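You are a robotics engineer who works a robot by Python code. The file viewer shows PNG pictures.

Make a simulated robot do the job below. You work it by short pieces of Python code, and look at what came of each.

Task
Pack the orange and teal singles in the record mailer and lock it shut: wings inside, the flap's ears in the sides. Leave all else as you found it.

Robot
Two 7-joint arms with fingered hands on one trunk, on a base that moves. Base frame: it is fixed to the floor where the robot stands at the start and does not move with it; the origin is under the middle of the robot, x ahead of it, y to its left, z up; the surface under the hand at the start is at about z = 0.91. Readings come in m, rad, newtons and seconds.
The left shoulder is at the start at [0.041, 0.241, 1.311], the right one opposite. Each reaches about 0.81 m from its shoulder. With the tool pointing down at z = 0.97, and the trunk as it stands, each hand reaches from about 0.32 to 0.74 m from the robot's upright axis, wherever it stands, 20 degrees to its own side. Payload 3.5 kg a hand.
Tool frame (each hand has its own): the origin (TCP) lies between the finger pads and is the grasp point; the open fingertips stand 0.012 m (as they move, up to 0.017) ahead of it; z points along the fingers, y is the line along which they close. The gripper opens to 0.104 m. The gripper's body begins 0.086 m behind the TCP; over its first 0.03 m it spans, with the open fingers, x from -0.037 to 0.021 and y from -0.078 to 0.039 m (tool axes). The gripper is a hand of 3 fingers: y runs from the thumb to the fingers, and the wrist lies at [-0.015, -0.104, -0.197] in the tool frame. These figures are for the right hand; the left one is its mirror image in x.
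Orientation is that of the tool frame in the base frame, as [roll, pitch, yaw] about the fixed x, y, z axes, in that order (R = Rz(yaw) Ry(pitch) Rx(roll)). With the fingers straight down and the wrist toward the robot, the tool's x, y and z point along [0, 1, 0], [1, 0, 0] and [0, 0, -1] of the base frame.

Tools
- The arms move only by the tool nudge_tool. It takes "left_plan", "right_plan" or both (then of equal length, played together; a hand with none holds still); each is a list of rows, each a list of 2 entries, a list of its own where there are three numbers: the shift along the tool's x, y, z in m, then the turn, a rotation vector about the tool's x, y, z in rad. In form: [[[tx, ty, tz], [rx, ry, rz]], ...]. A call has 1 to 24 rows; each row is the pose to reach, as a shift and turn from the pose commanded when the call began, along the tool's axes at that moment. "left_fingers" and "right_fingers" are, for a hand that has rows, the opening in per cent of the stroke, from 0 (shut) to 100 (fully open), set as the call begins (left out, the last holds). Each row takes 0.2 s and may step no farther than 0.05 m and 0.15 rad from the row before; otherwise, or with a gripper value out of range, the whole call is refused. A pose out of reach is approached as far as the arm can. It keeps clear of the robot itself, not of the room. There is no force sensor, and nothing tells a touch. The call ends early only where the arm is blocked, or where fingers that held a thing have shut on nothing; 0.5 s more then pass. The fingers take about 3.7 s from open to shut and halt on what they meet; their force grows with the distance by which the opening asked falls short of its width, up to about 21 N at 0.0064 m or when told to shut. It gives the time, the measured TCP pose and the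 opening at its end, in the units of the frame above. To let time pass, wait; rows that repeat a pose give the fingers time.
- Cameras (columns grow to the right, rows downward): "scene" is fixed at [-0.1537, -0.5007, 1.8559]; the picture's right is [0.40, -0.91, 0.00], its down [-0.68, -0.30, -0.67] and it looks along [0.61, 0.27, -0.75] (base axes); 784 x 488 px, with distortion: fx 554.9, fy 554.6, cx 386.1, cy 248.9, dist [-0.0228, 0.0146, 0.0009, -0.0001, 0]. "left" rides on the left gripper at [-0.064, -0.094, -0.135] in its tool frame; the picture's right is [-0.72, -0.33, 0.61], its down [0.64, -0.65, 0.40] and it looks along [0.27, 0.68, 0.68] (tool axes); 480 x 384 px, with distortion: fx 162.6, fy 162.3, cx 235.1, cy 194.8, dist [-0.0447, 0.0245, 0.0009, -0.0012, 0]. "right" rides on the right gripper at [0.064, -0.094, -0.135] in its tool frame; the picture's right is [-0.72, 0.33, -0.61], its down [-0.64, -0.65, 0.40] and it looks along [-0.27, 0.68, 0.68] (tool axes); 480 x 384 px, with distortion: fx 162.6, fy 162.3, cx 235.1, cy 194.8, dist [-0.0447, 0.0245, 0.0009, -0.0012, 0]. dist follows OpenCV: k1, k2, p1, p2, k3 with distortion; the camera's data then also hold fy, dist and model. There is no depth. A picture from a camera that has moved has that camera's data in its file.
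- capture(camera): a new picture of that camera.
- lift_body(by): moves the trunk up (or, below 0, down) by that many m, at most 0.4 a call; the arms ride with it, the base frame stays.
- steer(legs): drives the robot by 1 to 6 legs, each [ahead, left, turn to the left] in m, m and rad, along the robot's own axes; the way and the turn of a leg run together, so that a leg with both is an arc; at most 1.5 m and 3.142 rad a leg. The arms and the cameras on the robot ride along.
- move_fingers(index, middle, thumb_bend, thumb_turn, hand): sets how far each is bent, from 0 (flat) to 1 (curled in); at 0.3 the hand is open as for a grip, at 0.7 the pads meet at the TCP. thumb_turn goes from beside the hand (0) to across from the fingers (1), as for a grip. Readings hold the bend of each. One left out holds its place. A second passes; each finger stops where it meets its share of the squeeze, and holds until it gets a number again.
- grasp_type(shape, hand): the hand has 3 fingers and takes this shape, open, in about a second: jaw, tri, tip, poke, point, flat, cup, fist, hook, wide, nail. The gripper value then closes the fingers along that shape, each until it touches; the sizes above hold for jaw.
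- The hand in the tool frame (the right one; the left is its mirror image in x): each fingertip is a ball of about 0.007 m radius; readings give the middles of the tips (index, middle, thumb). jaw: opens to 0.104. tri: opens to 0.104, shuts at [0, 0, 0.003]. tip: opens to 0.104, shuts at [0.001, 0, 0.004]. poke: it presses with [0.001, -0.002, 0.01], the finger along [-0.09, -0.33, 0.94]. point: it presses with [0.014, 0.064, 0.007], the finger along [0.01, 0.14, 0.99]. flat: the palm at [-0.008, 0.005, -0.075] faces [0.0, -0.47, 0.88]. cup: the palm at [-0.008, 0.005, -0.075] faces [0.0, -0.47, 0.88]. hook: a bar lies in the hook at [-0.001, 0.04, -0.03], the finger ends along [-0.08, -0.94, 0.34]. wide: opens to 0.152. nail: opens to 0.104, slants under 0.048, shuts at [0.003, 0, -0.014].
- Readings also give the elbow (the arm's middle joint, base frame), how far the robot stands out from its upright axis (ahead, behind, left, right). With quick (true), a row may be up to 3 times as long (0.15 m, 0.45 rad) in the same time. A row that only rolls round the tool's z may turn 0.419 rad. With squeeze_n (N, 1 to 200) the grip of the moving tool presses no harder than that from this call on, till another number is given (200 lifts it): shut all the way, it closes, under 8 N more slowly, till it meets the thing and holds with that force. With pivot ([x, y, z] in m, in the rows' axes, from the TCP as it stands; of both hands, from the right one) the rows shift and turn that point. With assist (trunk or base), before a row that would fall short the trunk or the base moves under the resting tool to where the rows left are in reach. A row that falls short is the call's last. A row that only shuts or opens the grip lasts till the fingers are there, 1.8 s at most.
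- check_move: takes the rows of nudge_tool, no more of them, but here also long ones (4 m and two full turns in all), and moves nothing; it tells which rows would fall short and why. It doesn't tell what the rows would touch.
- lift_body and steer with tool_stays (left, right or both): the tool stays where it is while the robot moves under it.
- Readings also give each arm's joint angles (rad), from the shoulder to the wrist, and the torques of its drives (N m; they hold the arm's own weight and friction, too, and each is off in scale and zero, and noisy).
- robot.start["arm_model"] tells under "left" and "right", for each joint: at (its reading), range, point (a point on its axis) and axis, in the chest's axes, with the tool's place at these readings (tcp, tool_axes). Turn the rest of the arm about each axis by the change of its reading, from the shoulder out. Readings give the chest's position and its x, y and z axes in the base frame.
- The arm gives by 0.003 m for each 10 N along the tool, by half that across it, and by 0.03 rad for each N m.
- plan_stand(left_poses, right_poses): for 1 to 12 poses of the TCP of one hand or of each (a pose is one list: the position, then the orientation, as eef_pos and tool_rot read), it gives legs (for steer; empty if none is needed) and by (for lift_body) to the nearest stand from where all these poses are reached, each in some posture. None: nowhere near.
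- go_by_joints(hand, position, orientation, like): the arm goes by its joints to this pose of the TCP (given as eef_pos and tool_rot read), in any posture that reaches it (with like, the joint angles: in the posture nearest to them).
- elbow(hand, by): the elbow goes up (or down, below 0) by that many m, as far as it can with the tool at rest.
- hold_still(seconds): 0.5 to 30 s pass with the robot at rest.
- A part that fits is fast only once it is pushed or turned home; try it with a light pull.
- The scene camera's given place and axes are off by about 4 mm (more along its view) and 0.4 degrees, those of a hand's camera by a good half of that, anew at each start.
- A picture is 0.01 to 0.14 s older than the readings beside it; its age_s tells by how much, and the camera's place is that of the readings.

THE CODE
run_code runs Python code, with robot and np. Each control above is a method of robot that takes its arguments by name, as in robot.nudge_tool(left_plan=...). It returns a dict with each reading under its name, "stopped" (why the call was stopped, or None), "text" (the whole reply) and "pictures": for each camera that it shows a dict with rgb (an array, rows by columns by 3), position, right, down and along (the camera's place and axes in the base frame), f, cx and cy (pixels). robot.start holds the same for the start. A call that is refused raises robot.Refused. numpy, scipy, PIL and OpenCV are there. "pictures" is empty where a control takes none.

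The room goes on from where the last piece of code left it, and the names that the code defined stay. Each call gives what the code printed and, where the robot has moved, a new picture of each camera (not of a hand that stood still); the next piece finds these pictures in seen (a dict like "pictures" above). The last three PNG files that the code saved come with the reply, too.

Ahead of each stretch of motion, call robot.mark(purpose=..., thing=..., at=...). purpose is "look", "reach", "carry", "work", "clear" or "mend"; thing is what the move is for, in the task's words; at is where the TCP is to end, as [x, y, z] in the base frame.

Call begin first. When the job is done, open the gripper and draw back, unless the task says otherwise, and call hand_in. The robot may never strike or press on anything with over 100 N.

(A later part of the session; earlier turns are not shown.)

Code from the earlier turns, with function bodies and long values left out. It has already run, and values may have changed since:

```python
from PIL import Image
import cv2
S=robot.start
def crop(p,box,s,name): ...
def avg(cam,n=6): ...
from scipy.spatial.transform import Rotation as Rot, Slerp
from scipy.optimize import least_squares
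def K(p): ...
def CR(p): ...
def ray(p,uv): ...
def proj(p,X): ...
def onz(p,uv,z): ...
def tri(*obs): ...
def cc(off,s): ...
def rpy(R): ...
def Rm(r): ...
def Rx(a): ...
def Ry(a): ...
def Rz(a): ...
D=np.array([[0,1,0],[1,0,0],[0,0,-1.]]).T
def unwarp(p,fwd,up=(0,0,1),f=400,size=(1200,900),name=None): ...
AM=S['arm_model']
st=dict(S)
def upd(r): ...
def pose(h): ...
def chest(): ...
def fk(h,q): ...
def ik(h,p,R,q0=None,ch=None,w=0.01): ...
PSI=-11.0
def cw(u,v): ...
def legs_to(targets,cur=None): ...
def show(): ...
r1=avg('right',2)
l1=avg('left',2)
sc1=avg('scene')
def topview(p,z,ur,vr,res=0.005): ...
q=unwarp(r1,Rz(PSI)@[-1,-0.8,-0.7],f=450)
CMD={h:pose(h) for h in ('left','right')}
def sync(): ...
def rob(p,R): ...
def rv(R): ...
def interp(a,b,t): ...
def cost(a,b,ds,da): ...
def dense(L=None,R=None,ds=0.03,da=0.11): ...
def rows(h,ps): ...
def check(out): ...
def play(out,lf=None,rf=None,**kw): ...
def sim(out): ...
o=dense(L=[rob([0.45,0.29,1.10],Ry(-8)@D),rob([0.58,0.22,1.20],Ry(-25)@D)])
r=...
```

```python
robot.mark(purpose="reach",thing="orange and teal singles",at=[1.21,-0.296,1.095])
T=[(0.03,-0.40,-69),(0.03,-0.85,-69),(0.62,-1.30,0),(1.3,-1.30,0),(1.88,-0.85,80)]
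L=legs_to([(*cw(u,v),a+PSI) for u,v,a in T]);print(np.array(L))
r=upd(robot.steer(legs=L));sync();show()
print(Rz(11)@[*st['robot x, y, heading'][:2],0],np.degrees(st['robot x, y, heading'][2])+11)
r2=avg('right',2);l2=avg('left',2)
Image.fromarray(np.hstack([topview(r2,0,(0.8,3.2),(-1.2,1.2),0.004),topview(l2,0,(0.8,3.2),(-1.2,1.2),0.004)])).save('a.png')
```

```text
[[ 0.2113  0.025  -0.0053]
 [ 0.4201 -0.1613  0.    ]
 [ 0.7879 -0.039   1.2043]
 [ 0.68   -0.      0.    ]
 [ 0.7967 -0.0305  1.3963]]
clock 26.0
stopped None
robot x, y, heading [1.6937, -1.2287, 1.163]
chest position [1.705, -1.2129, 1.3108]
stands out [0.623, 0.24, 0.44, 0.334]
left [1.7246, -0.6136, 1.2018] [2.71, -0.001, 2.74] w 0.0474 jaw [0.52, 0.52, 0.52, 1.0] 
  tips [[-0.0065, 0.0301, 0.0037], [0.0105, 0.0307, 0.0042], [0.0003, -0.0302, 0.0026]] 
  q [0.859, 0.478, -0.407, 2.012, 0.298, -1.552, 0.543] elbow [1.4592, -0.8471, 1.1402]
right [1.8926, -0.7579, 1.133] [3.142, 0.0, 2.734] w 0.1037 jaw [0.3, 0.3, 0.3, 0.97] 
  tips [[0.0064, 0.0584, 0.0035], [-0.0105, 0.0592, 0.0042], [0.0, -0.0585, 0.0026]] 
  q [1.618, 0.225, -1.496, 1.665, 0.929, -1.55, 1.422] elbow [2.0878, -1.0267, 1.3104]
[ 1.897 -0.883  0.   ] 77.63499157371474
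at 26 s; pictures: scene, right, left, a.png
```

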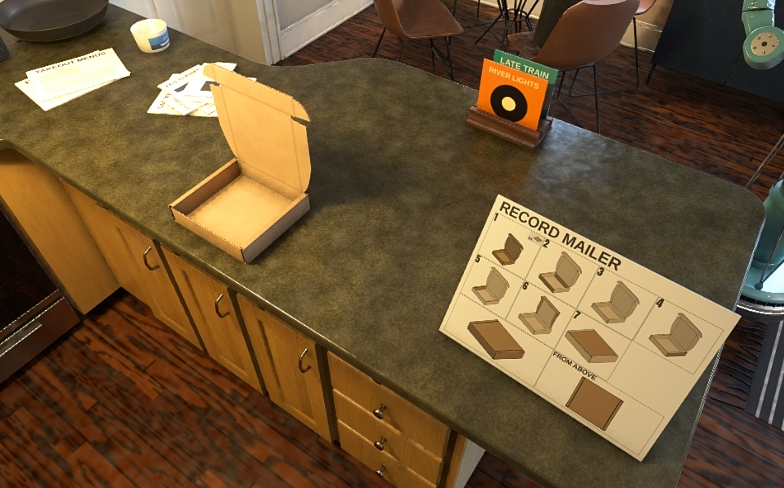

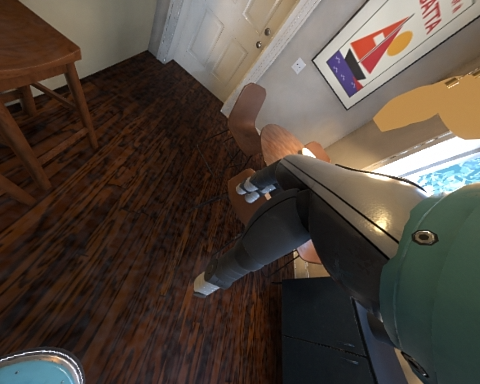

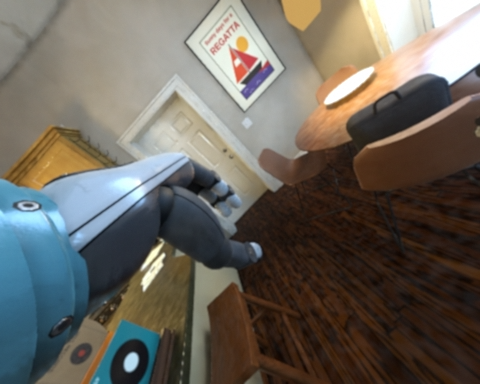

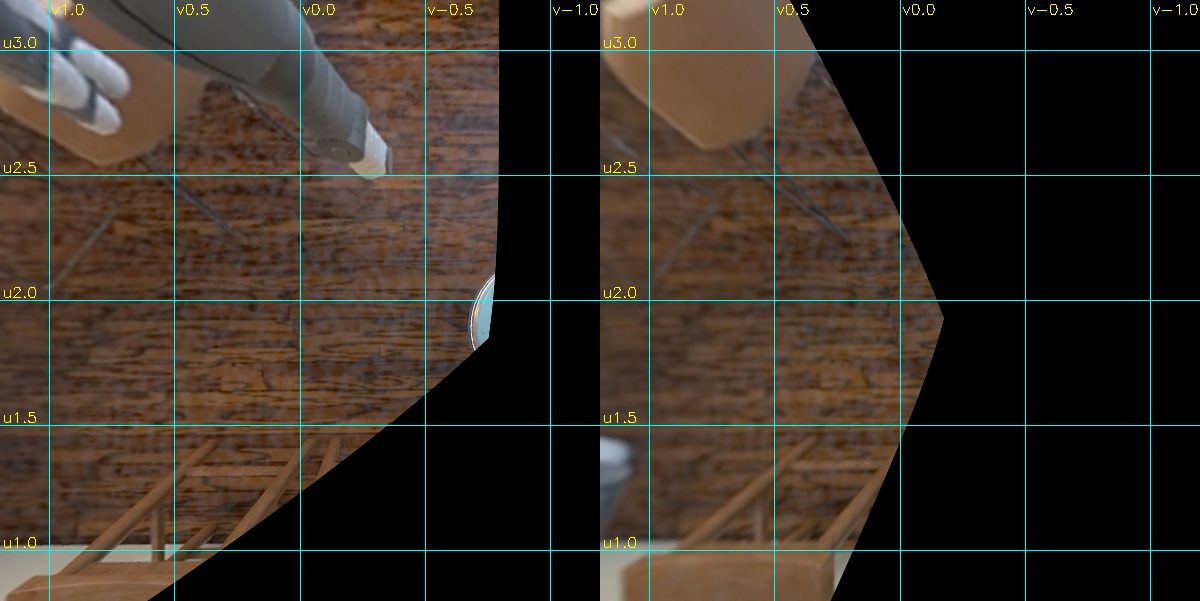

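```python
print('elbow px',proj(sc1,st['left_elbow']))
sc2=avg('scene')
o=dense(R=[rob([0.50,0.0,1.18],D)],ds=0.015)
robot.mark(purpose="reach",thing="teal single",at=[1.21,-0.296,1.095])
play(o,rf=45)
T=[(1.87,-0.45,118),(1.78,-0.06,180)]
L=legs_to([(*cw(u,v),a+PSI) for u,v,a in T]);print(np.array(L))
r=upd(robot.steer(legs=L));sync();show()
print(Rz(11)@[*st['robot x, y, heading'][:2],0],np.degrees(st['robot x, y, heading'][2])+11)
r3=avg('right',4);l3=avg('left',4);sc3=avg('scene',4)
crop(sc3,(430,0,630,170),6,'a.png');crop(r3,(0,0,480,384),3,'b.png');crop(l3,(0,0,480,384),3,'c.png')
```

```text
elbow px [[760.2632  47.9073]]
right err mm [ 0.4 -0.4  0.5] rad 0.0 w 0.0505
[[ 0.4414 -0.0327  0.7045]
 [ 0.2921 -0.3025  1.0821]]
clock 32.7
stopped None
robot x, y, heading [1.7361, -0.4032, 2.973]
chest position [1.7161, -0.3992, 1.3119]
stands out [0.623, 0.24, 0.44, 0.339]
left [1.1312, -0.5203, 1.2026] [2.709, 0.001, -1.736] w 0.0474 jaw [0.52, 0.52, 0.52, 1.0] 
  tips [[-0.0065, 0.0301, 0.0037], [0.0105, 0.0307, 0.0042], [0.0003, -0.0302, 0.0026]] 
  q [0.859, 0.478, -0.405, 2.012, 0.298, -1.552, 0.543] elbow [1.4217, -0.7199, 1.1403]
right [1.2442, -0.3204, 1.179] [3.141, -0.001, -1.742] w 0.0463 jaw [0.52, 0.52, 0.52, 1.0] 
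  tips [[0.0061, 0.03, 0.0034], [-0.0115, 0.0303, 0.0035], [-0.0002, -0.0318, 0.0032]] 
  q [1.688, 0.236, -1.422, 1.7, 1.005, -1.637, 1.403] elbow [1.4498, -0.0634, 1.3307]
[ 1.7811 -0.0645  0.    ] 181.34035249239375
at 33 s; pictures: scene, right, left, a.png, b.png, c.png
```

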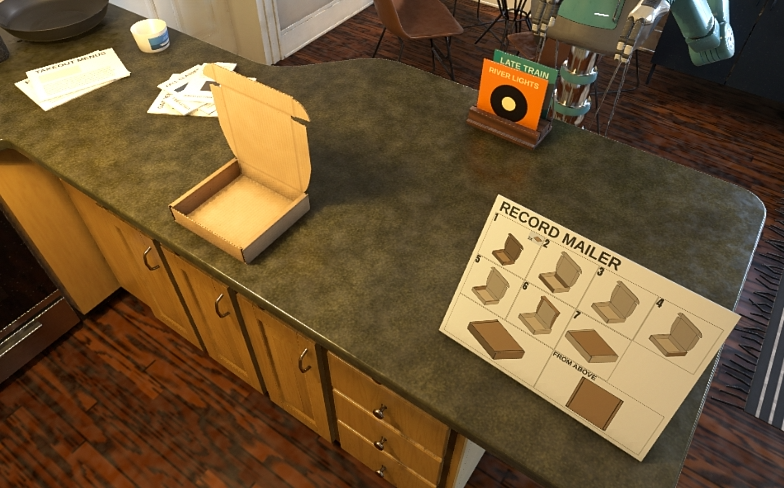

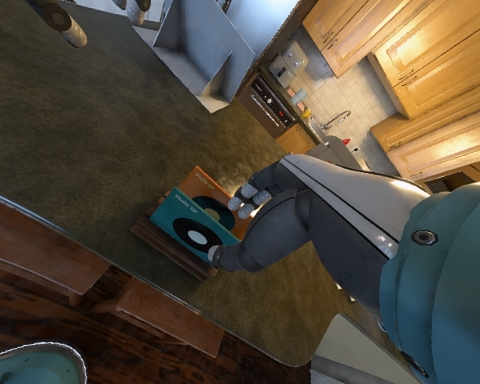

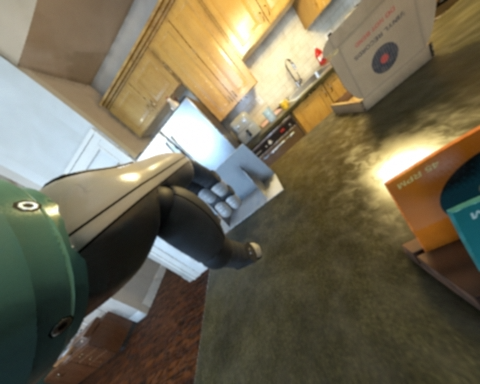

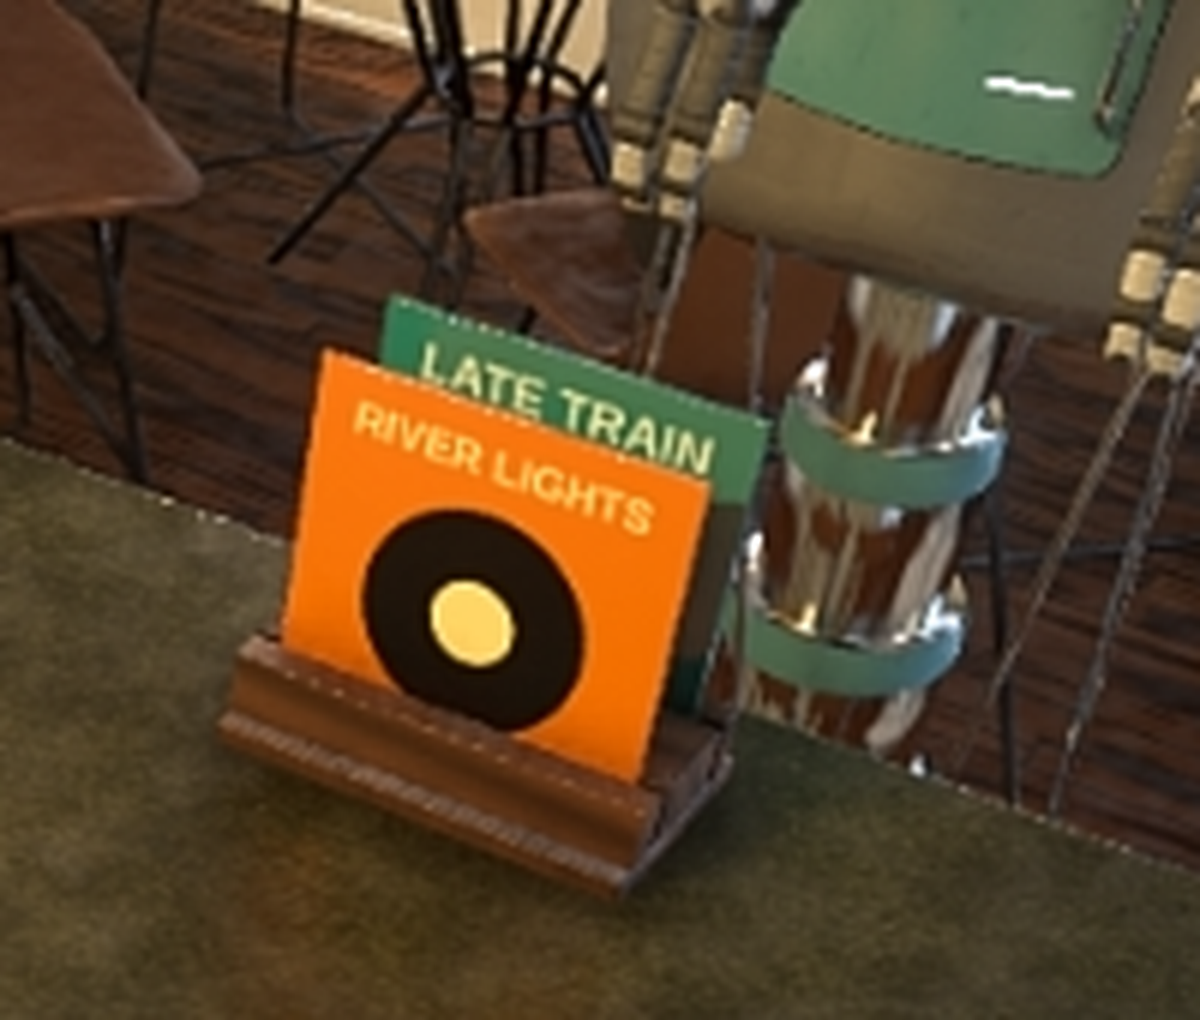

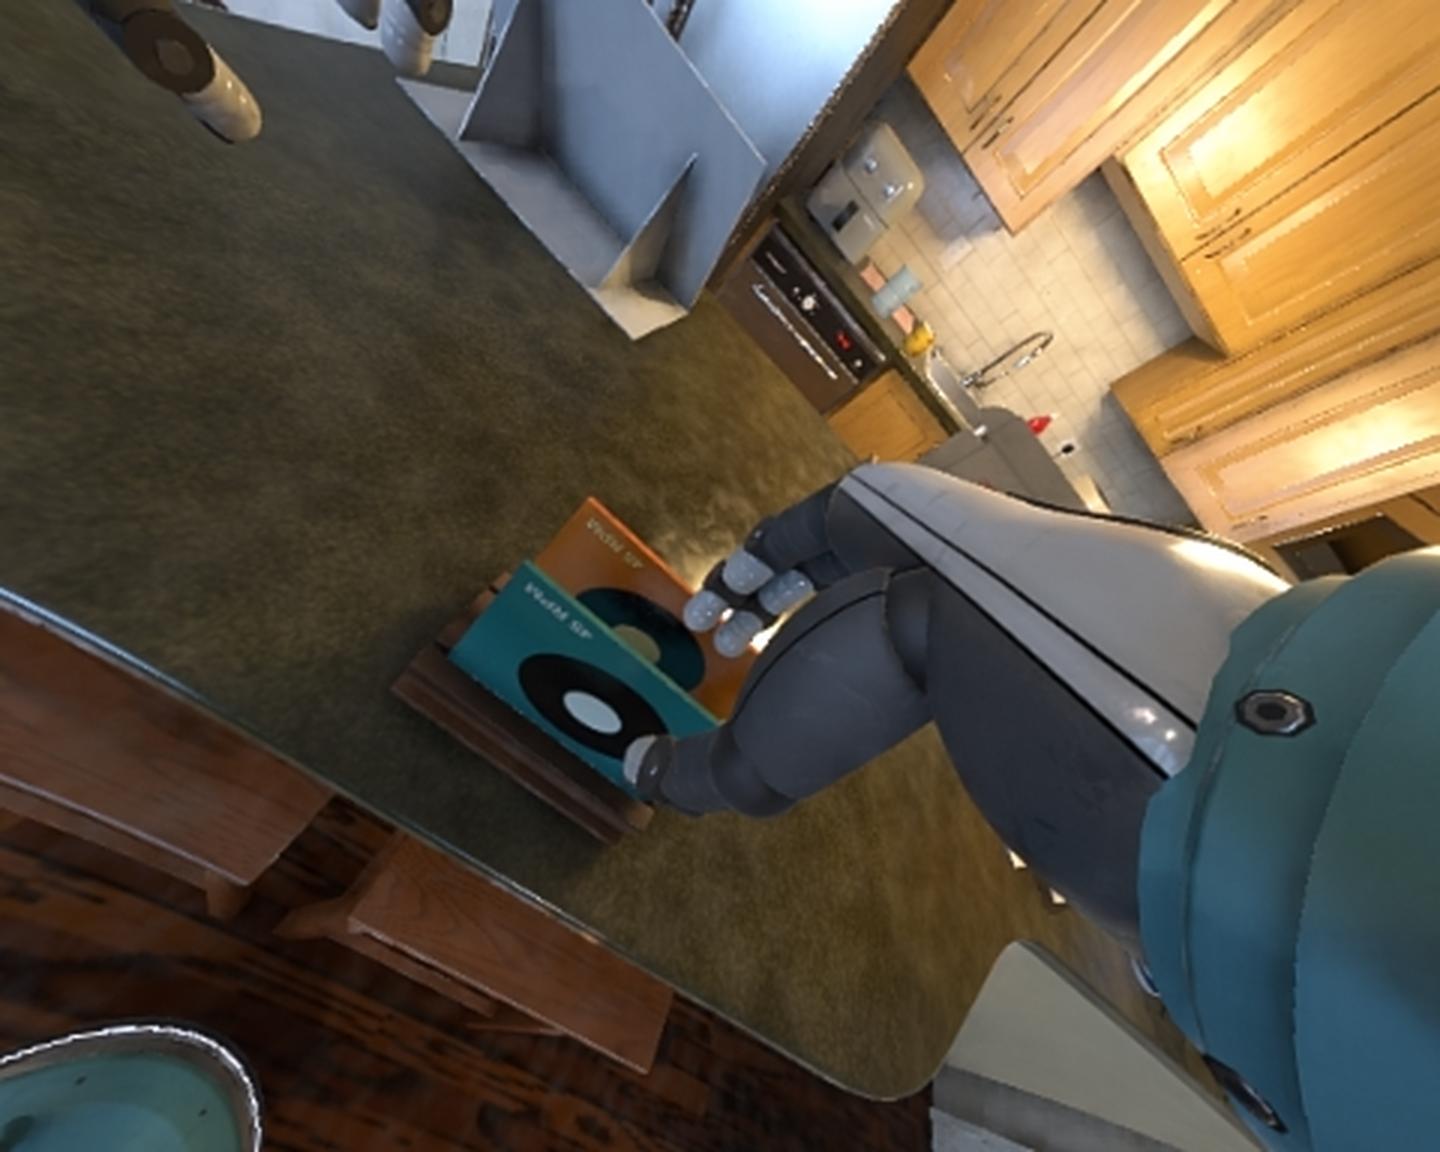

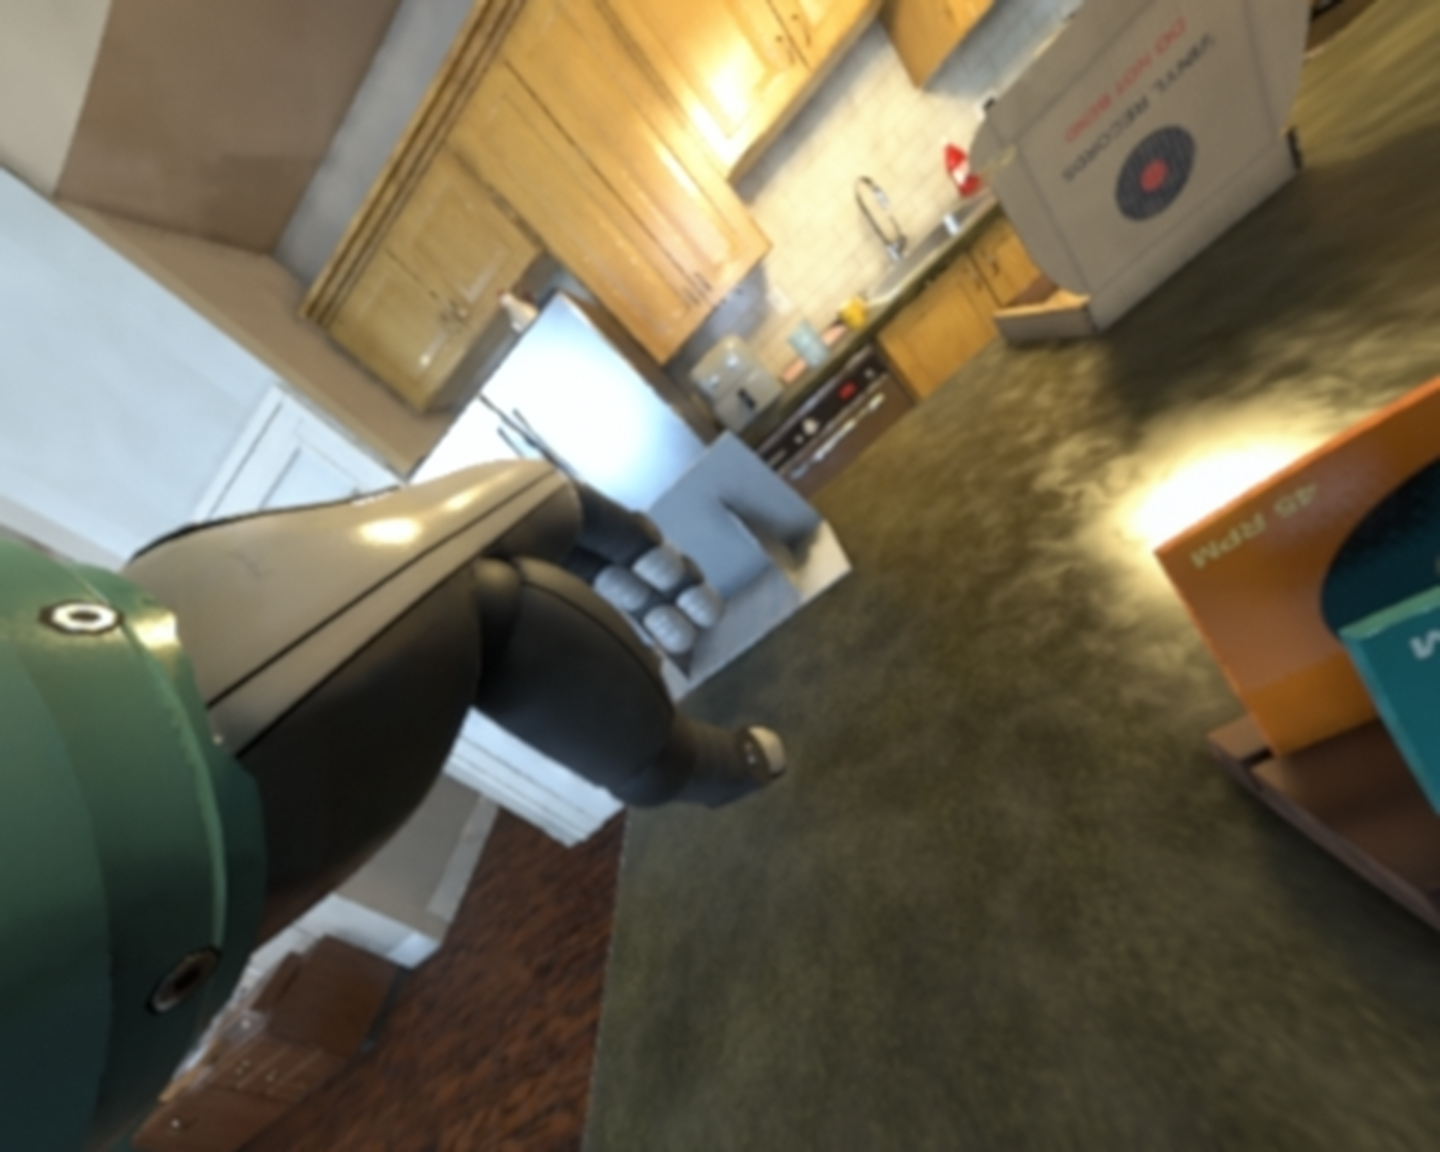

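```python
t3=cc((0,0),3);s3=cc((430,0),6)
oc,e=tri((r3,t3(591,497)),(l3,t3(1155,550)));print('orange',oc,e)
tc,e=tri((r3,t3(527,559)),(l3,t3(1341,630)));print('teal',tc,e)
print('with scene',tri((r3,t3(591,497)),(l3,t3(1155,550)),(sc3,s3(710,482))),tri((r3,t3(527,559)),(l3,t3(1341,630)),(sc3,s3(770,420))))
for n,c,p,uv in (('o r',oc,r3,(695,586)),('o r2',oc,r3,(764,649)),('o l',oc,l3,(1438,381)),('t r',tc,r3,(721,724)),('t l',tc,l3,(1438,589))):
    X=onz(p,t3(*uv),c[2]);d=X-c;print(n,X,np.degrees(np.arctan2(-d[0],d[1])),np.linalg.norm(d))
# lower ends of the side edges
for n,c,p,uv in (('o',oc,l3,(1280,757)),('t',tc,r3,(449,657))):
    o_,d=ray(p,t3(*uv));e=Rz(-11)@[0,1,0];X=o_+d*((c-o_)@e)/(d@e);print(n,Rz(11)@(X-c))
def tips(h):
    p,R=pose(h);return np.array(st[h+'_fingertips'])@R.T+p
print((proj(sc3,tips('right'))+0.5-[430,0])*6,(proj(sc3,tips('left'))+0.5-[430,0])*6)
print((proj(r3,tips('right'))+.5)*3,(proj(r3,tips('left'))+.5)*3,(proj(l3,tips('left'))+.5)*3)
for z in (oc[2],):
  a=onz(sc3,s3(323,348),z);b=onz(sc3,s3(710,482),z);print(a,b,np.linalg.norm(a-b))
  a=onz(sc3,s3(390,294),z);b=onz(sc3,s3(770,420),z);print(a,b,np.linalg.norm(a-b))
```

```text
orange [ 1.1353 -0.3724  1.1159] [0.0008 0.0008]
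teal [ 1.1916 -0.3843  1.1162] [0.001 0.001]
with scene (array([ 1.1313, -0.3714,  1.1114]), array([0.0007, 0.002 , 0.0015])) (array([ 1.1891, -0.3838,  1.112 ]), array([0.0008, 0.0021, 0.0016]))
o r [ 1.1481 -0.2957  1.1159] -9.489746155255895 0.07768756547730424
o r2 [ 1.1596 -0.237   1.1159] -10.212906187977142 0.13750473327861867
o l [ 1.151  -0.2915  1.1159] -11.013400302142482 0.08240996458613321
t r [ 1.2194 -0.2584  1.1162] -12.475358674603408 0.12894492173307828
t l [ 1.1945 -0.3659  1.1162] -9.132455937559202 0.018631318198390864
o [ 0.0004 -0.     -0.1482]
t [-0.0116 -0.     -0.1823]
[[665.6944 219.8952]
 [626.2975 209.0209]
 [709.0035 157.5758]] [[1111.3862  359.1668]
 [1155.2856  373.645 ]
 [1154.1151  360.4668]]
[[699.6664 615.7864]
 [730.5317 641.9194]
 [649.3581 761.4432]] [[413.757   64.9481]
 [366.6309  12.3267]
 [237.1232 114.4668]] [[717.5025 614.1493]
 [687.8572 639.3201]
 [764.1296 756.0784]]
[ 1.1599 -0.1964  1.1159] [ 1.1219 -0.3736  1.1159] 0.18121475617156266
[ 1.2167 -0.2097  1.1159] [ 1.1804 -0.3859  1.1159] 0.17992258713024276
at 33 s; pictures: none, as the robot has not moved
```

```python
RG=Rz(169)@D
pt=np.array([1.208,-0.295,1.092])
o=dense(R=[(pt+[0.004,-0.001,0.05],RG),(pt+[0,0,0.03],RG),(pt,RG)],ds=0.018)
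robot.mark(purpose="reach",thing="teal single",at=pt.tolist())
r=play(o,rf=30)
r4=avg('right',2);l4=avg('left',2);sc4=avg('scene',2)
crop(sc4,(430,0,630,170),6,'a.png');crop(r4,(120,110,340,330),5,'b.png');show()
```

```text
right err mm [ 0.8  2.9 -1.5] rad 0.005 w 0.0312
clock 34.6
stopped None
robot x, y, heading [1.7358, -0.4028, 2.973]
chest position [1.7154, -0.3976, 1.3115]
stands out [0.624, 0.24, 0.44, 0.35]
left [1.1309, -0.5194, 1.2025] [2.709, 0.001, -1.736] w 0.0474 jaw [0.52, 0.52, 0.52, 1.0] 
  tips [[-0.0065, 0.0301, 0.0037], [0.0105, 0.0307, 0.0042], [0.0003, -0.0302, 0.0026]] 
  q [0.859, 0.478, -0.405, 2.012, 0.298, -1.552, 0.543] elbow [1.4217, -0.7199, 1.1403]
right [1.2088, -0.2921, 1.0905] [-3.137, 0.002, -1.763] w 0.0312 jaw [0.58, 0.58, 0.58, 1.0] 
  tips [[0.0058, 0.0217, 0.0037], [-0.011, 0.0231, 0.0033], [0.0, -0.0223, 0.0026]] 
  q [1.543, 0.267, -1.529, 1.592, 0.857, -1.456, 1.377] elbow [1.451, -0.0572, 1.2836]
at 35 s; pictures: scene, right, a.png, b.png
```

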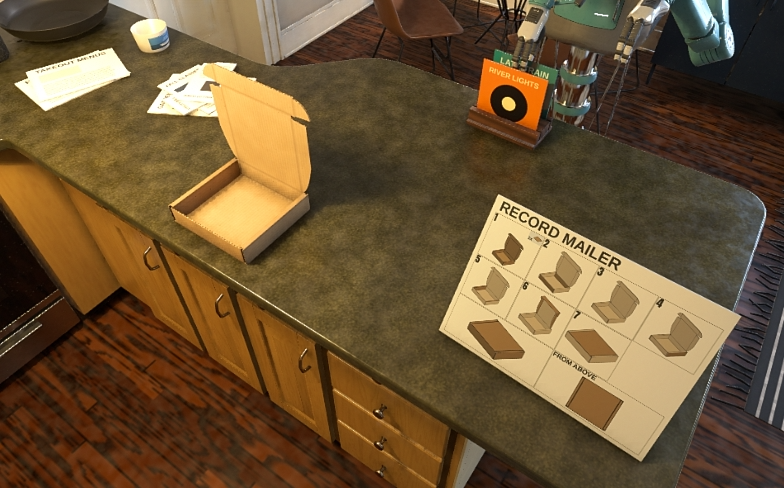

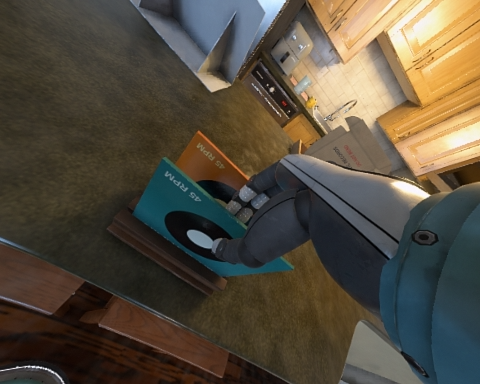

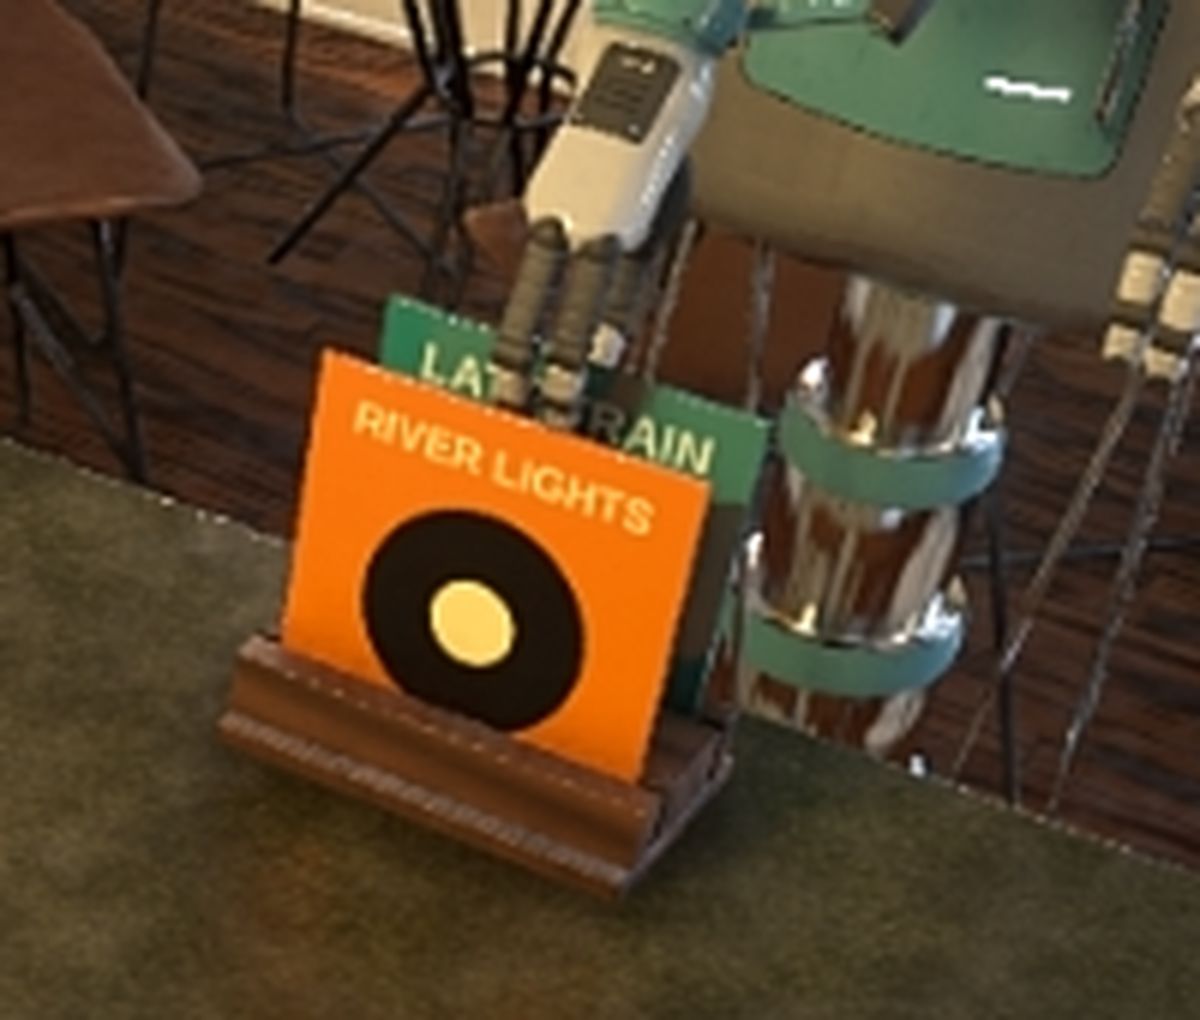

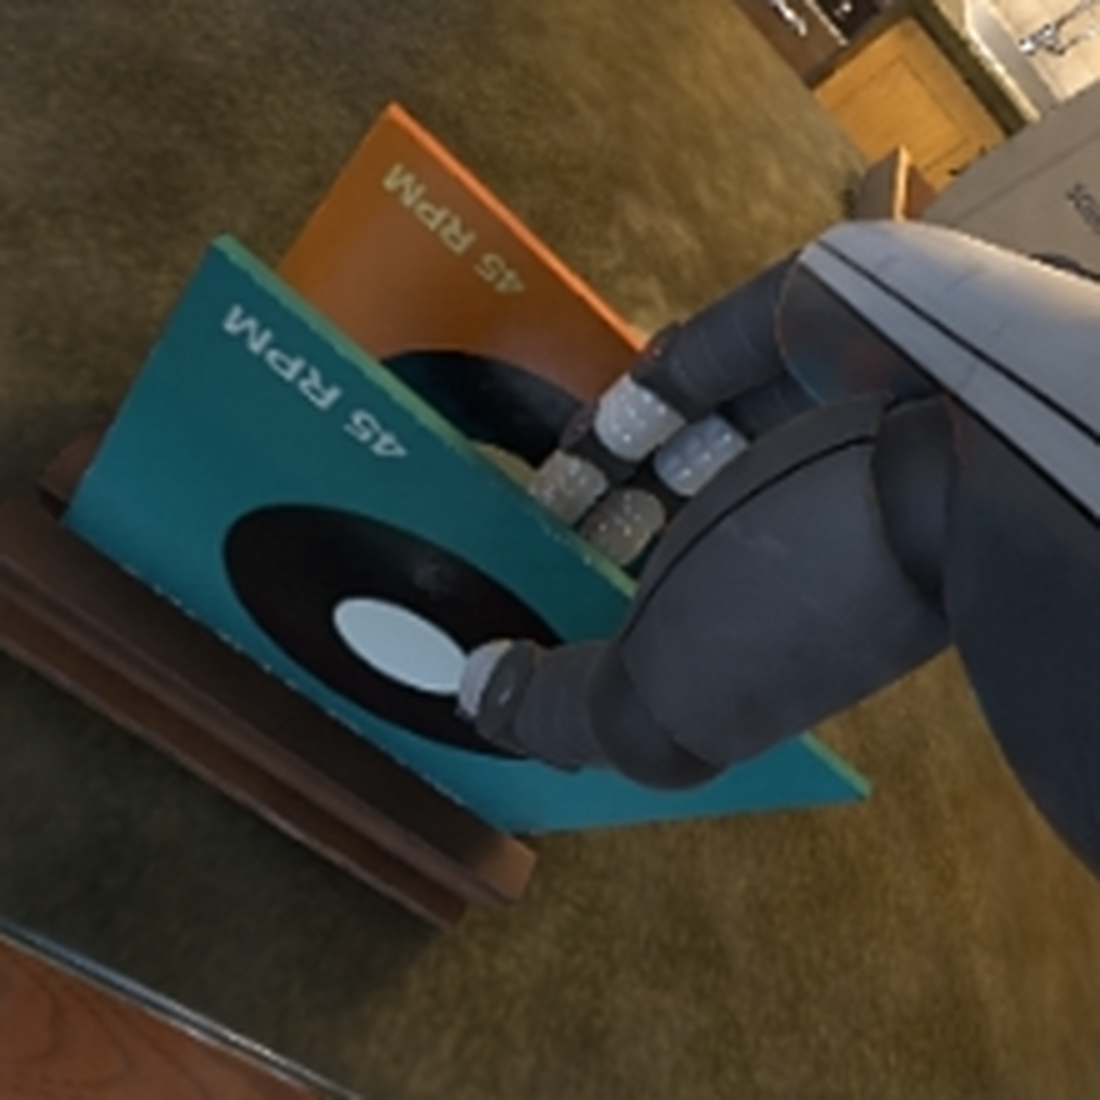

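```python
t4=cc((120,110),5)
print(tri((r4,t4(220,238)),(l3,t3(1341,630)),(r3,t3(527,559))),tri((r4,t4(393,102)),(l3,t3(1155,550)),(r3,t3(591,497))))
p,R=pose('right')
a=onz(r4,t4(220,238),1.115);b=onz(r4,t4(868,792),1.115);m=R.T@((a+b)/2-p);print(R.T@(a-p),R.T@(b-p),m)
def grip(lf=None,rf=None,n=1,**kw):
    o={}
    if lf is not None:o['left']=[CMD['left']]*n
    if rf is not None:o['right']=[CMD['right']]*n
    return play(o,lf,rf,**kw)
if abs(m[1])<0.004:
    grip(rf=0);print(st['right_fingertips'],st['right_bend'])
    robot.mark(purpose="carry",thing="teal single",at=(pt+[0,0,0.07]).tolist())
    play(dense(R=[(pt+[0,0,0.02],RG),(pt+[0,0,0.07],RG)],ds=[0.01,0.017]))
    r5=avg('right',2);l5=avg('left',2);sc5=avg('scene',2)
    crop(sc5,(430,0,630,170),6,'a.png');crop(r5,(120,110,340,330),5,'b.png');show()
```

```text
(array([ 1.1907, -0.3834,  1.1125]), array([0.0023, 0.0022, 0.0009])) (array([ 1.1336, -0.3717,  1.1129]), array([0.0017, 0.0018, 0.0005]))
[ 0.0918 -0.0047 -0.0247] [-0.0765 -0.007  -0.0243] [ 0.0077 -0.0058 -0.0245]
at 35 s; pictures: none, as the robot has not moved
```

```python
grip(rf=0);print(st['right_fingertips'],st['right_bend'])
robot.mark(purpose="carry",thing="teal single",at=(pt+[0,0,0.07]).tolist())
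play(dense(R=[(pt+[0,0,0.02],RG),(pt+[0,0,0.07],RG)],ds=[0.01,0.017]))
r5=avg('right',2);l5=avg('left',2);sc5=avg('scene',2)
crop(sc5,(430,0,630,170),6,'a.png');crop(r5,(120,110,340,330),5,'b.png');crop(l5,(280,0,480,330),3.5,'c.png');show()
```

```text
right err mm [ 0.8  2.9 -1.3] rad 0.005 w 0.0025
[[0.0066, 0.0062, 0.0036], [-0.011, 0.0055, 0.003], [0.0007, -0.0073, 0.0019]] [0.71, 0.71, 0.68, 1.0]
right err mm [ 2.  -0.3  0.6] rad 0.006 w 0.0016
clock 37.8
stopped None
robot x, y, heading [1.7358, -0.4028, 2.973]
chest position [1.7156, -0.3975, 1.3115]
stands out [0.624, 0.24, 0.44, 0.35]
left [1.1311, -0.5193, 1.2028] [2.709, 0.001, -1.736] w 0.0474 jaw [0.52, 0.52, 0.52, 1.0] 
  tips [[-0.0065, 0.0301, 0.0037], [0.0105, 0.0307, 0.0042], [0.0003, -0.0302, 0.0026]] 
  q [0.859, 0.478, -0.405, 2.012, 0.298, -1.552, 0.543] elbow [1.4217, -0.7199, 1.1403]
right [1.21, -0.2953, 1.1626] [-3.139, 0.003, -1.758] w 0.0016 jaw [0.71, 0.71, 0.68, 1.0] 
  tips [[0.0034, 0.0057, 0.003], [-0.0104, 0.0047, 0.0026], [-0.0005, -0.0085, 0.0021]] 
  q [1.646, 0.255, -1.429, 1.583, 0.963, -1.557, 1.307] elbow [1.4504, -0.0591, 1.3196]
at 38 s; pictures: scene, right, a.png, b.png, c.png
```

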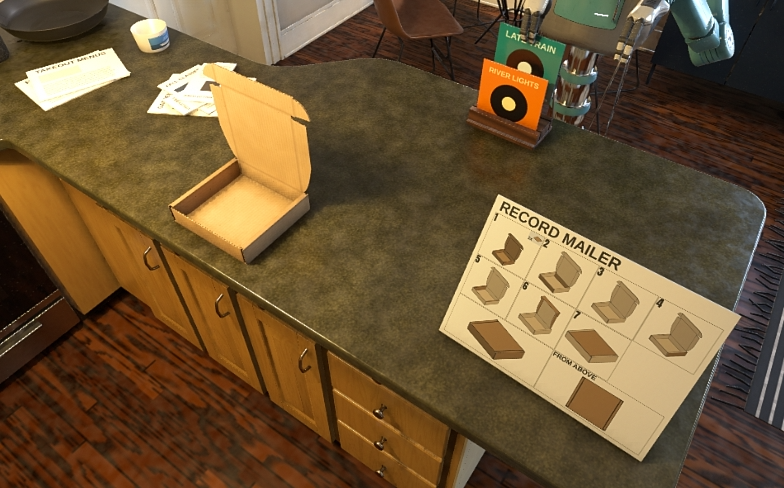

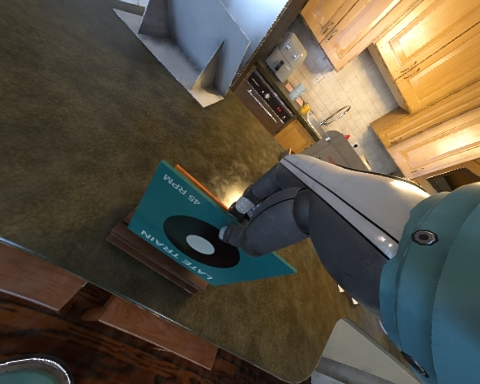

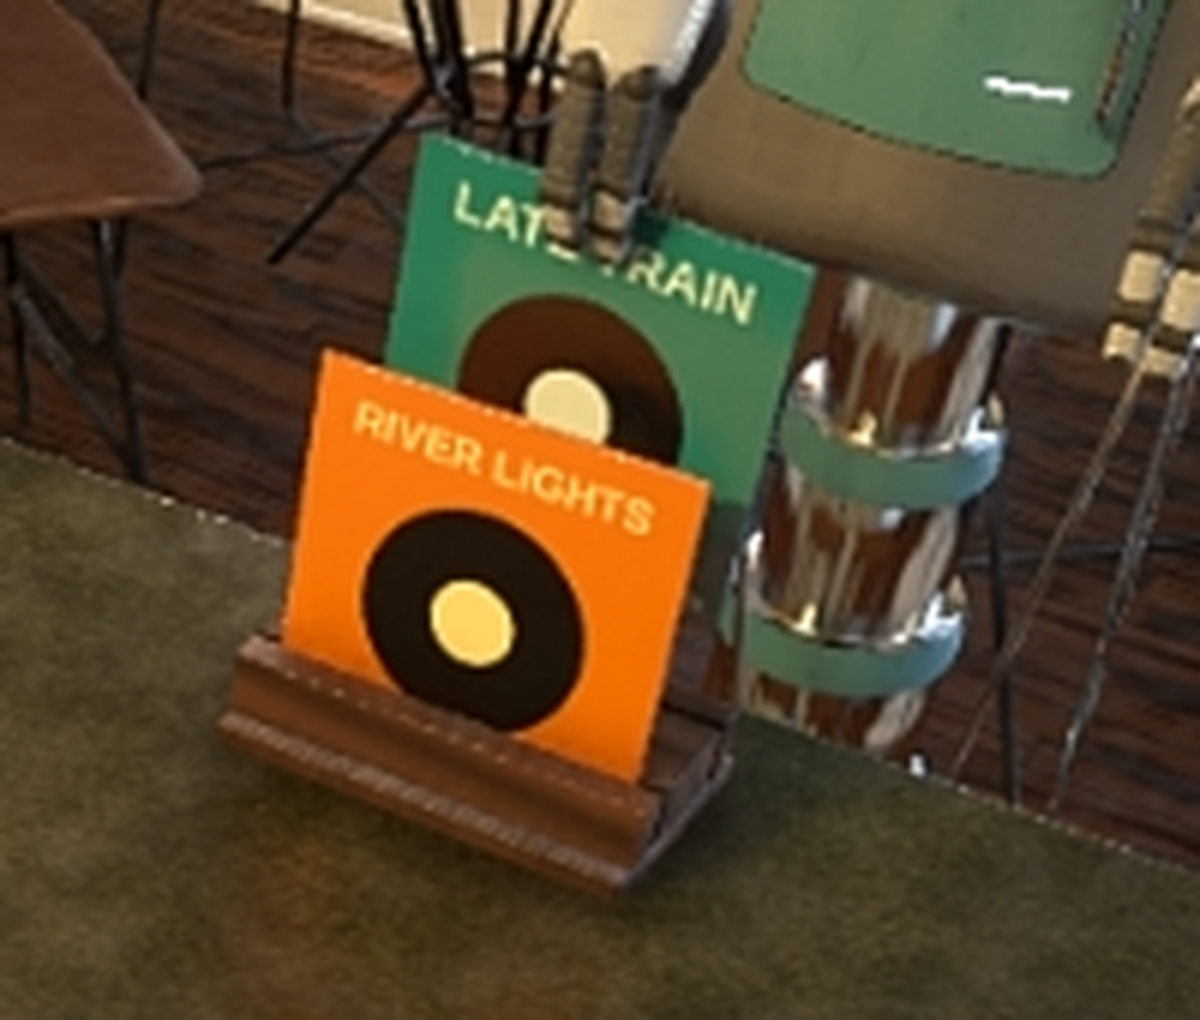

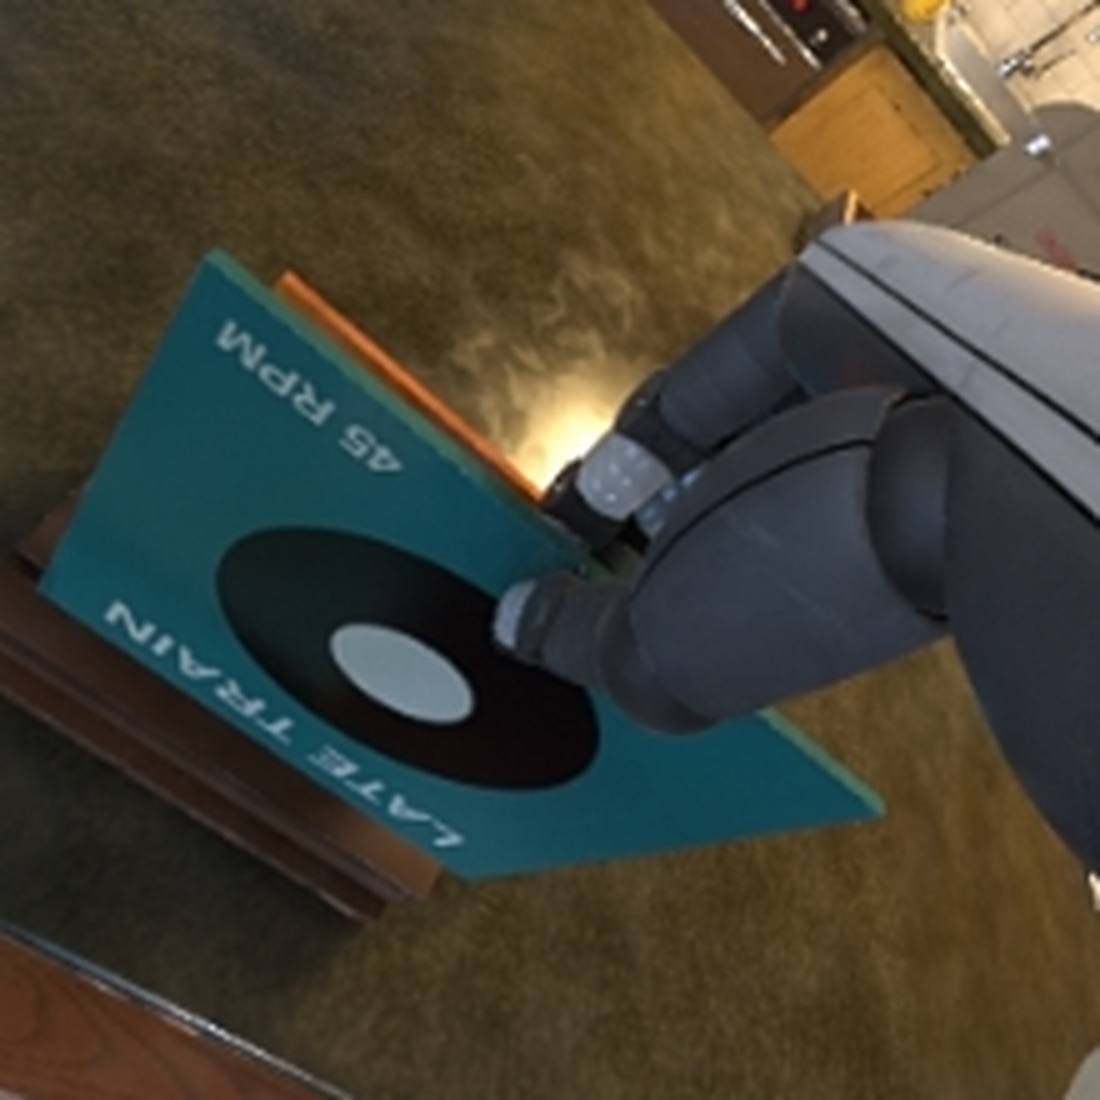

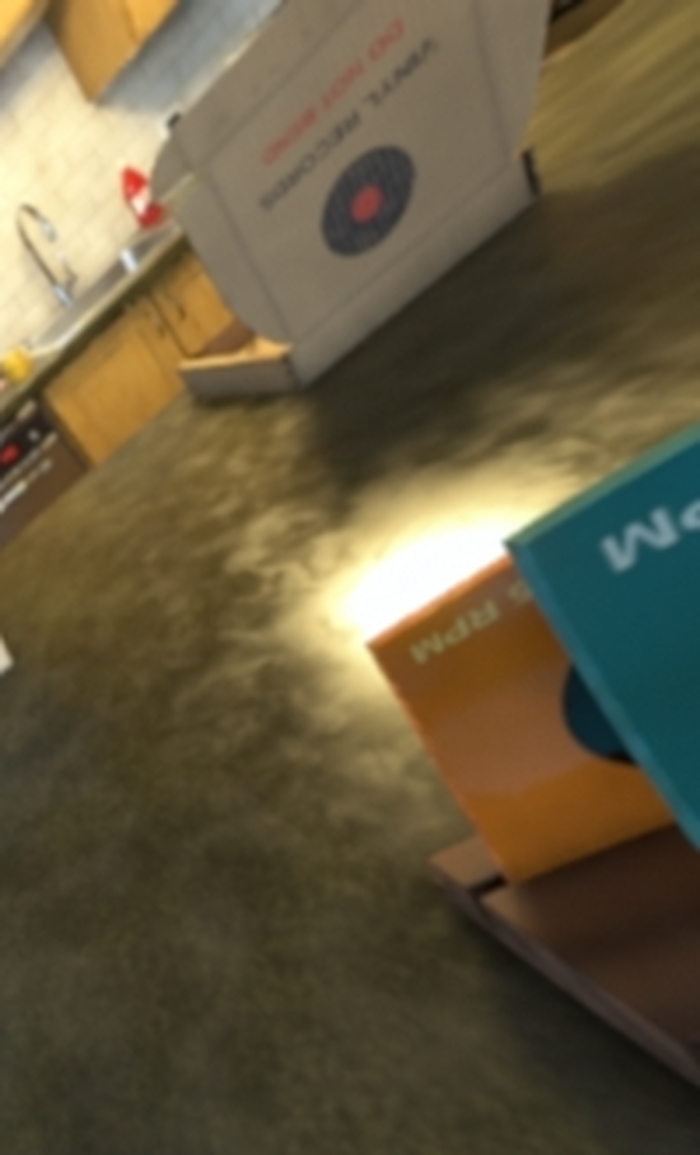

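```python
CH0=(np.array([0.0213,0,1.3114]),np.array(S['chest axes']).T)
def ik_el(h,p,R,ch,q0,ye=0.25):
    cp,cR=ch;pc=cR.T@(np.array(p)-cp);Rc=cR.T@R;rg=np.array(AM[h]['range']);sg=1 if h=='left' else -1
    def f(q):
        a,b,pts=fk(h,q);return np.r_[a-pc,0.2*rv(b@Rc.T),0.01*(pts[3][1]-sg*ye)]
    s=least_squares(f,q0,bounds=(rg[:,0]+.05,rg[:,1]-.05));return s.x,np.linalg.norm(s.fun[:6]),fk(h,s.x)[2]@cR.T+cp
for dz in (0,0.1):
  for x,y,z,t in [(0.5,0.12,1.18,0),(0.5,0.12,1.18,15),(0.5,0.12,1.18,30),(0.47,0.12,1.16,40),(0.55,0.11,1.18,10)]:
    ch=(CH0[0]+[0,0,dz],CH0[1])
    q,e,pts=ik_el('left',[x,y,z],Ry(-t)@D,ch,st['left_joint angles']);print(dz,x,y,z,t,q.round(2),round(e,4),pts[3].round(2),end=' | ')
    q,e,pts=ik('right',[x,-y,z],Ry(-t)@D,None,ch);print(round(e,4),pts[3].round(2))
for uv in [(1075,0),(995,345),(915,400),(870,335),(760,435)]: print(uv,Rz(11)@onz(l3,t3(*uv),0.915))
for uv in [(885,365),(780,220),(950,432)]: print(uv,Rz(11)@onz(r3,t3(*uv),0.88))
print(tri((r3,t3(778,222)),(l3,t3(748,445))),Rz(11)@tri((r3,t3(889,366)),(l3,t3(874,340)))[0],Rz(11)@tri((r3,t3(844,341)),(l3,t3(848,387)))[0])
```

```text
0 0.5 0.12 1.18 0 [ 1.19  0.4  -0.78  1.94  0.66 -1.96  0.93] 0.0 [0.31 0.34 1.21] | 0.0 [ 0.3  -0.39  1.32]
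0 0.5 0.12 1.18 15 [ 0.85  0.19 -0.53  2.15  0.11 -1.96  0.59] 0.0 [0.27 0.28 1.12] | 0.0 [ 0.29 -0.41  1.31]
0 0.5 0.12 1.18 30 [ 0.58  0.07 -0.47  2.3  -0.22 -1.69  0.4 ] 0.0 [0.21 0.25 1.06] | 0.0 [ 0.29 -0.41  1.29]
0 0.47 0.12 1.16 40 [ 0.29  0.08 -0.52  2.44 -0.43 -1.4   0.39] 0.0 [0.14 0.25 1.02] | 0.0 [ 0.29 -0.41  1.27]
0 0.55 0.11 1.18 10 [ 0.94  0.07 -0.46  1.87  0.1  -1.89  0.48] 0.0 [0.29 0.25 1.14] | 0.0 [ 0.31 -0.38  1.32]
0.1 0.5 0.12 1.18 0 [ 0.67  0.07 -0.42  1.96  0.05 -1.9   0.44] 0.0 [0.24 0.25 1.18] | 0.0 [ 0.3  -0.4   1.37]
0.1 0.5 0.12 1.18 15 [ 0.48  0.07 -0.44  2.13 -0.14 -1.66  0.41] 0.0 [0.19 0.25 1.15] | 0.0 [ 0.29 -0.41  1.36]
0.1 0.5 0.12 1.18 30 [ 0.27  0.07 -0.45  2.22 -0.34 -1.31  0.42] 0.0 [0.13 0.25 1.12] | 0.0 [ 0.28 -0.41  1.34]
0.1 0.47 0.12 1.16 40 [-0.01  0.07 -0.46  2.27 -0.55 -0.96  0.49] 0.0 [0.05 0.25 1.11] | 0.0 [ 0.28 -0.4   1.32]
0.1 0.55 0.11 1.18 10 [ 0.67  0.07 -0.46  1.86 -0.03 -1.64  0.46] 0.0 [0.24 0.25 1.18] | 0.0 [ 0.31 -0.38  1.37]
(1075, 0) [-4.8261  4.1617  0.915 ]
(995, 345) [0.3821 0.1739 0.915 ]
(915, 400) [0.3212 0.0271 0.915 ]
(870, 335) [-0.4559  0.2247  0.915 ]
(760, 435) [-0.5069 -0.261   0.915 ]
(885, 365) [-0.4435  0.2185  0.88  ]
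(780, 220) [-0.5728 -0.3569  0.88  ]
(950, 432) [-0.5703  0.6018  0.88  ]
(array([ 0.0539, -0.3004,  1.034 ]), array([0.0075, 0.0075])) [-0.5212  0.2439  0.8743] [-0.3175  0.0493  0.8656]
at 38 s; pictures: none, as the robot has not moved
```

```python
po=np.array([1.151,-0.2825,1.090])
pr=rob([0.52,-0.235,1.15],Ry(-10)@D)
mid=interp(CMD['right'],pr,0.8)
o=dense(L=[interp(CMD['left'],(po+[0,0,0.075],RG),0.7),(po+[0,0,0.055],RG)],R=[mid,pr],ds=0.025)
sim(o)
if check(o):
    robot.mark(purpose="reach",thing="orange single",at=po.tolist())
    play(o,lf=30);show()
    r6=avg('right',2);l6=avg('left',2);sc6=avg('scene',2)
    crop(sc6,(400,0,630,170),5,'a.png');crop(l6,(140,110,360,330),5,'b.png')
```

```text
left 10 [ 1.46  0.03 -1.17  1.19  0.7  -1.52  0.98] 0.0 elbow [ 1.363 -0.563  1.27 ] chest-rel [ 0.322  0.223 -0.023]
right 10 [ 1.45  0.99 -1.3   2.08  0.82 -1.33  1.11] 0.0 elbow [1.592 0.108 1.284] chest-rel [ 0.209 -0.477 -0.015]
11 rows; every row is in reach
left fingertips at the last pose, as now bent (base frame): [[1.121, -0.271, 1.14], [1.118, -0.287, 1.14], [1.181, -0.288, 1.141]]
right fingertips at the last pose, as now bent (base frame): [[1.257, -0.086, 1.149], [1.259, -0.072, 1.149], [1.27, -0.083, 1.148]]
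left err mm [-0.5  2.  -0.8] rad 0.004 w 0.0295
right err mm [-1.1  1.5  0.4] rad 0.007 w 0.0014
clock 40.4
stopped None
robot x, y, heading [1.7358, -0.4028, 2.973]
chest position [1.7154, -0.3973, 1.3118]
stands out [0.657, 0.24, 0.302, 0.544]
left [1.1505, -0.2805, 1.1442] [3.14, -0.003, -1.761] w 0.0295 jaw [0.58, 0.58, 0.58, 1.0] 
  tips [[-0.0066, 0.0223, 0.0047], [0.0106, 0.0219, 0.004], [0.0003, -0.0235, 0.0035]] 
  q [1.342, -0.044, -0.958, 1.176, 0.494, -1.597, 0.864] elbow [1.3724, -0.5461, 1.2419]
right [1.2615, -0.0824, 1.1504] [2.973, -0.001, -1.742] w 0.0014 jaw [0.71, 0.7, 0.68, 1.0] 
  tips [[0.0078, 0.0038, 0.0031], [-0.0098, 0.0064, 0.0037], [0.0003, -0.0086, 0.0027]] 
  q [1.569, 0.998, -1.438, 2.077, 0.85, -1.283, 1.155] elbow [1.5932, 0.1073, 1.3038]
at 40 s; pictures: scene, right, left, a.png, b.png
```

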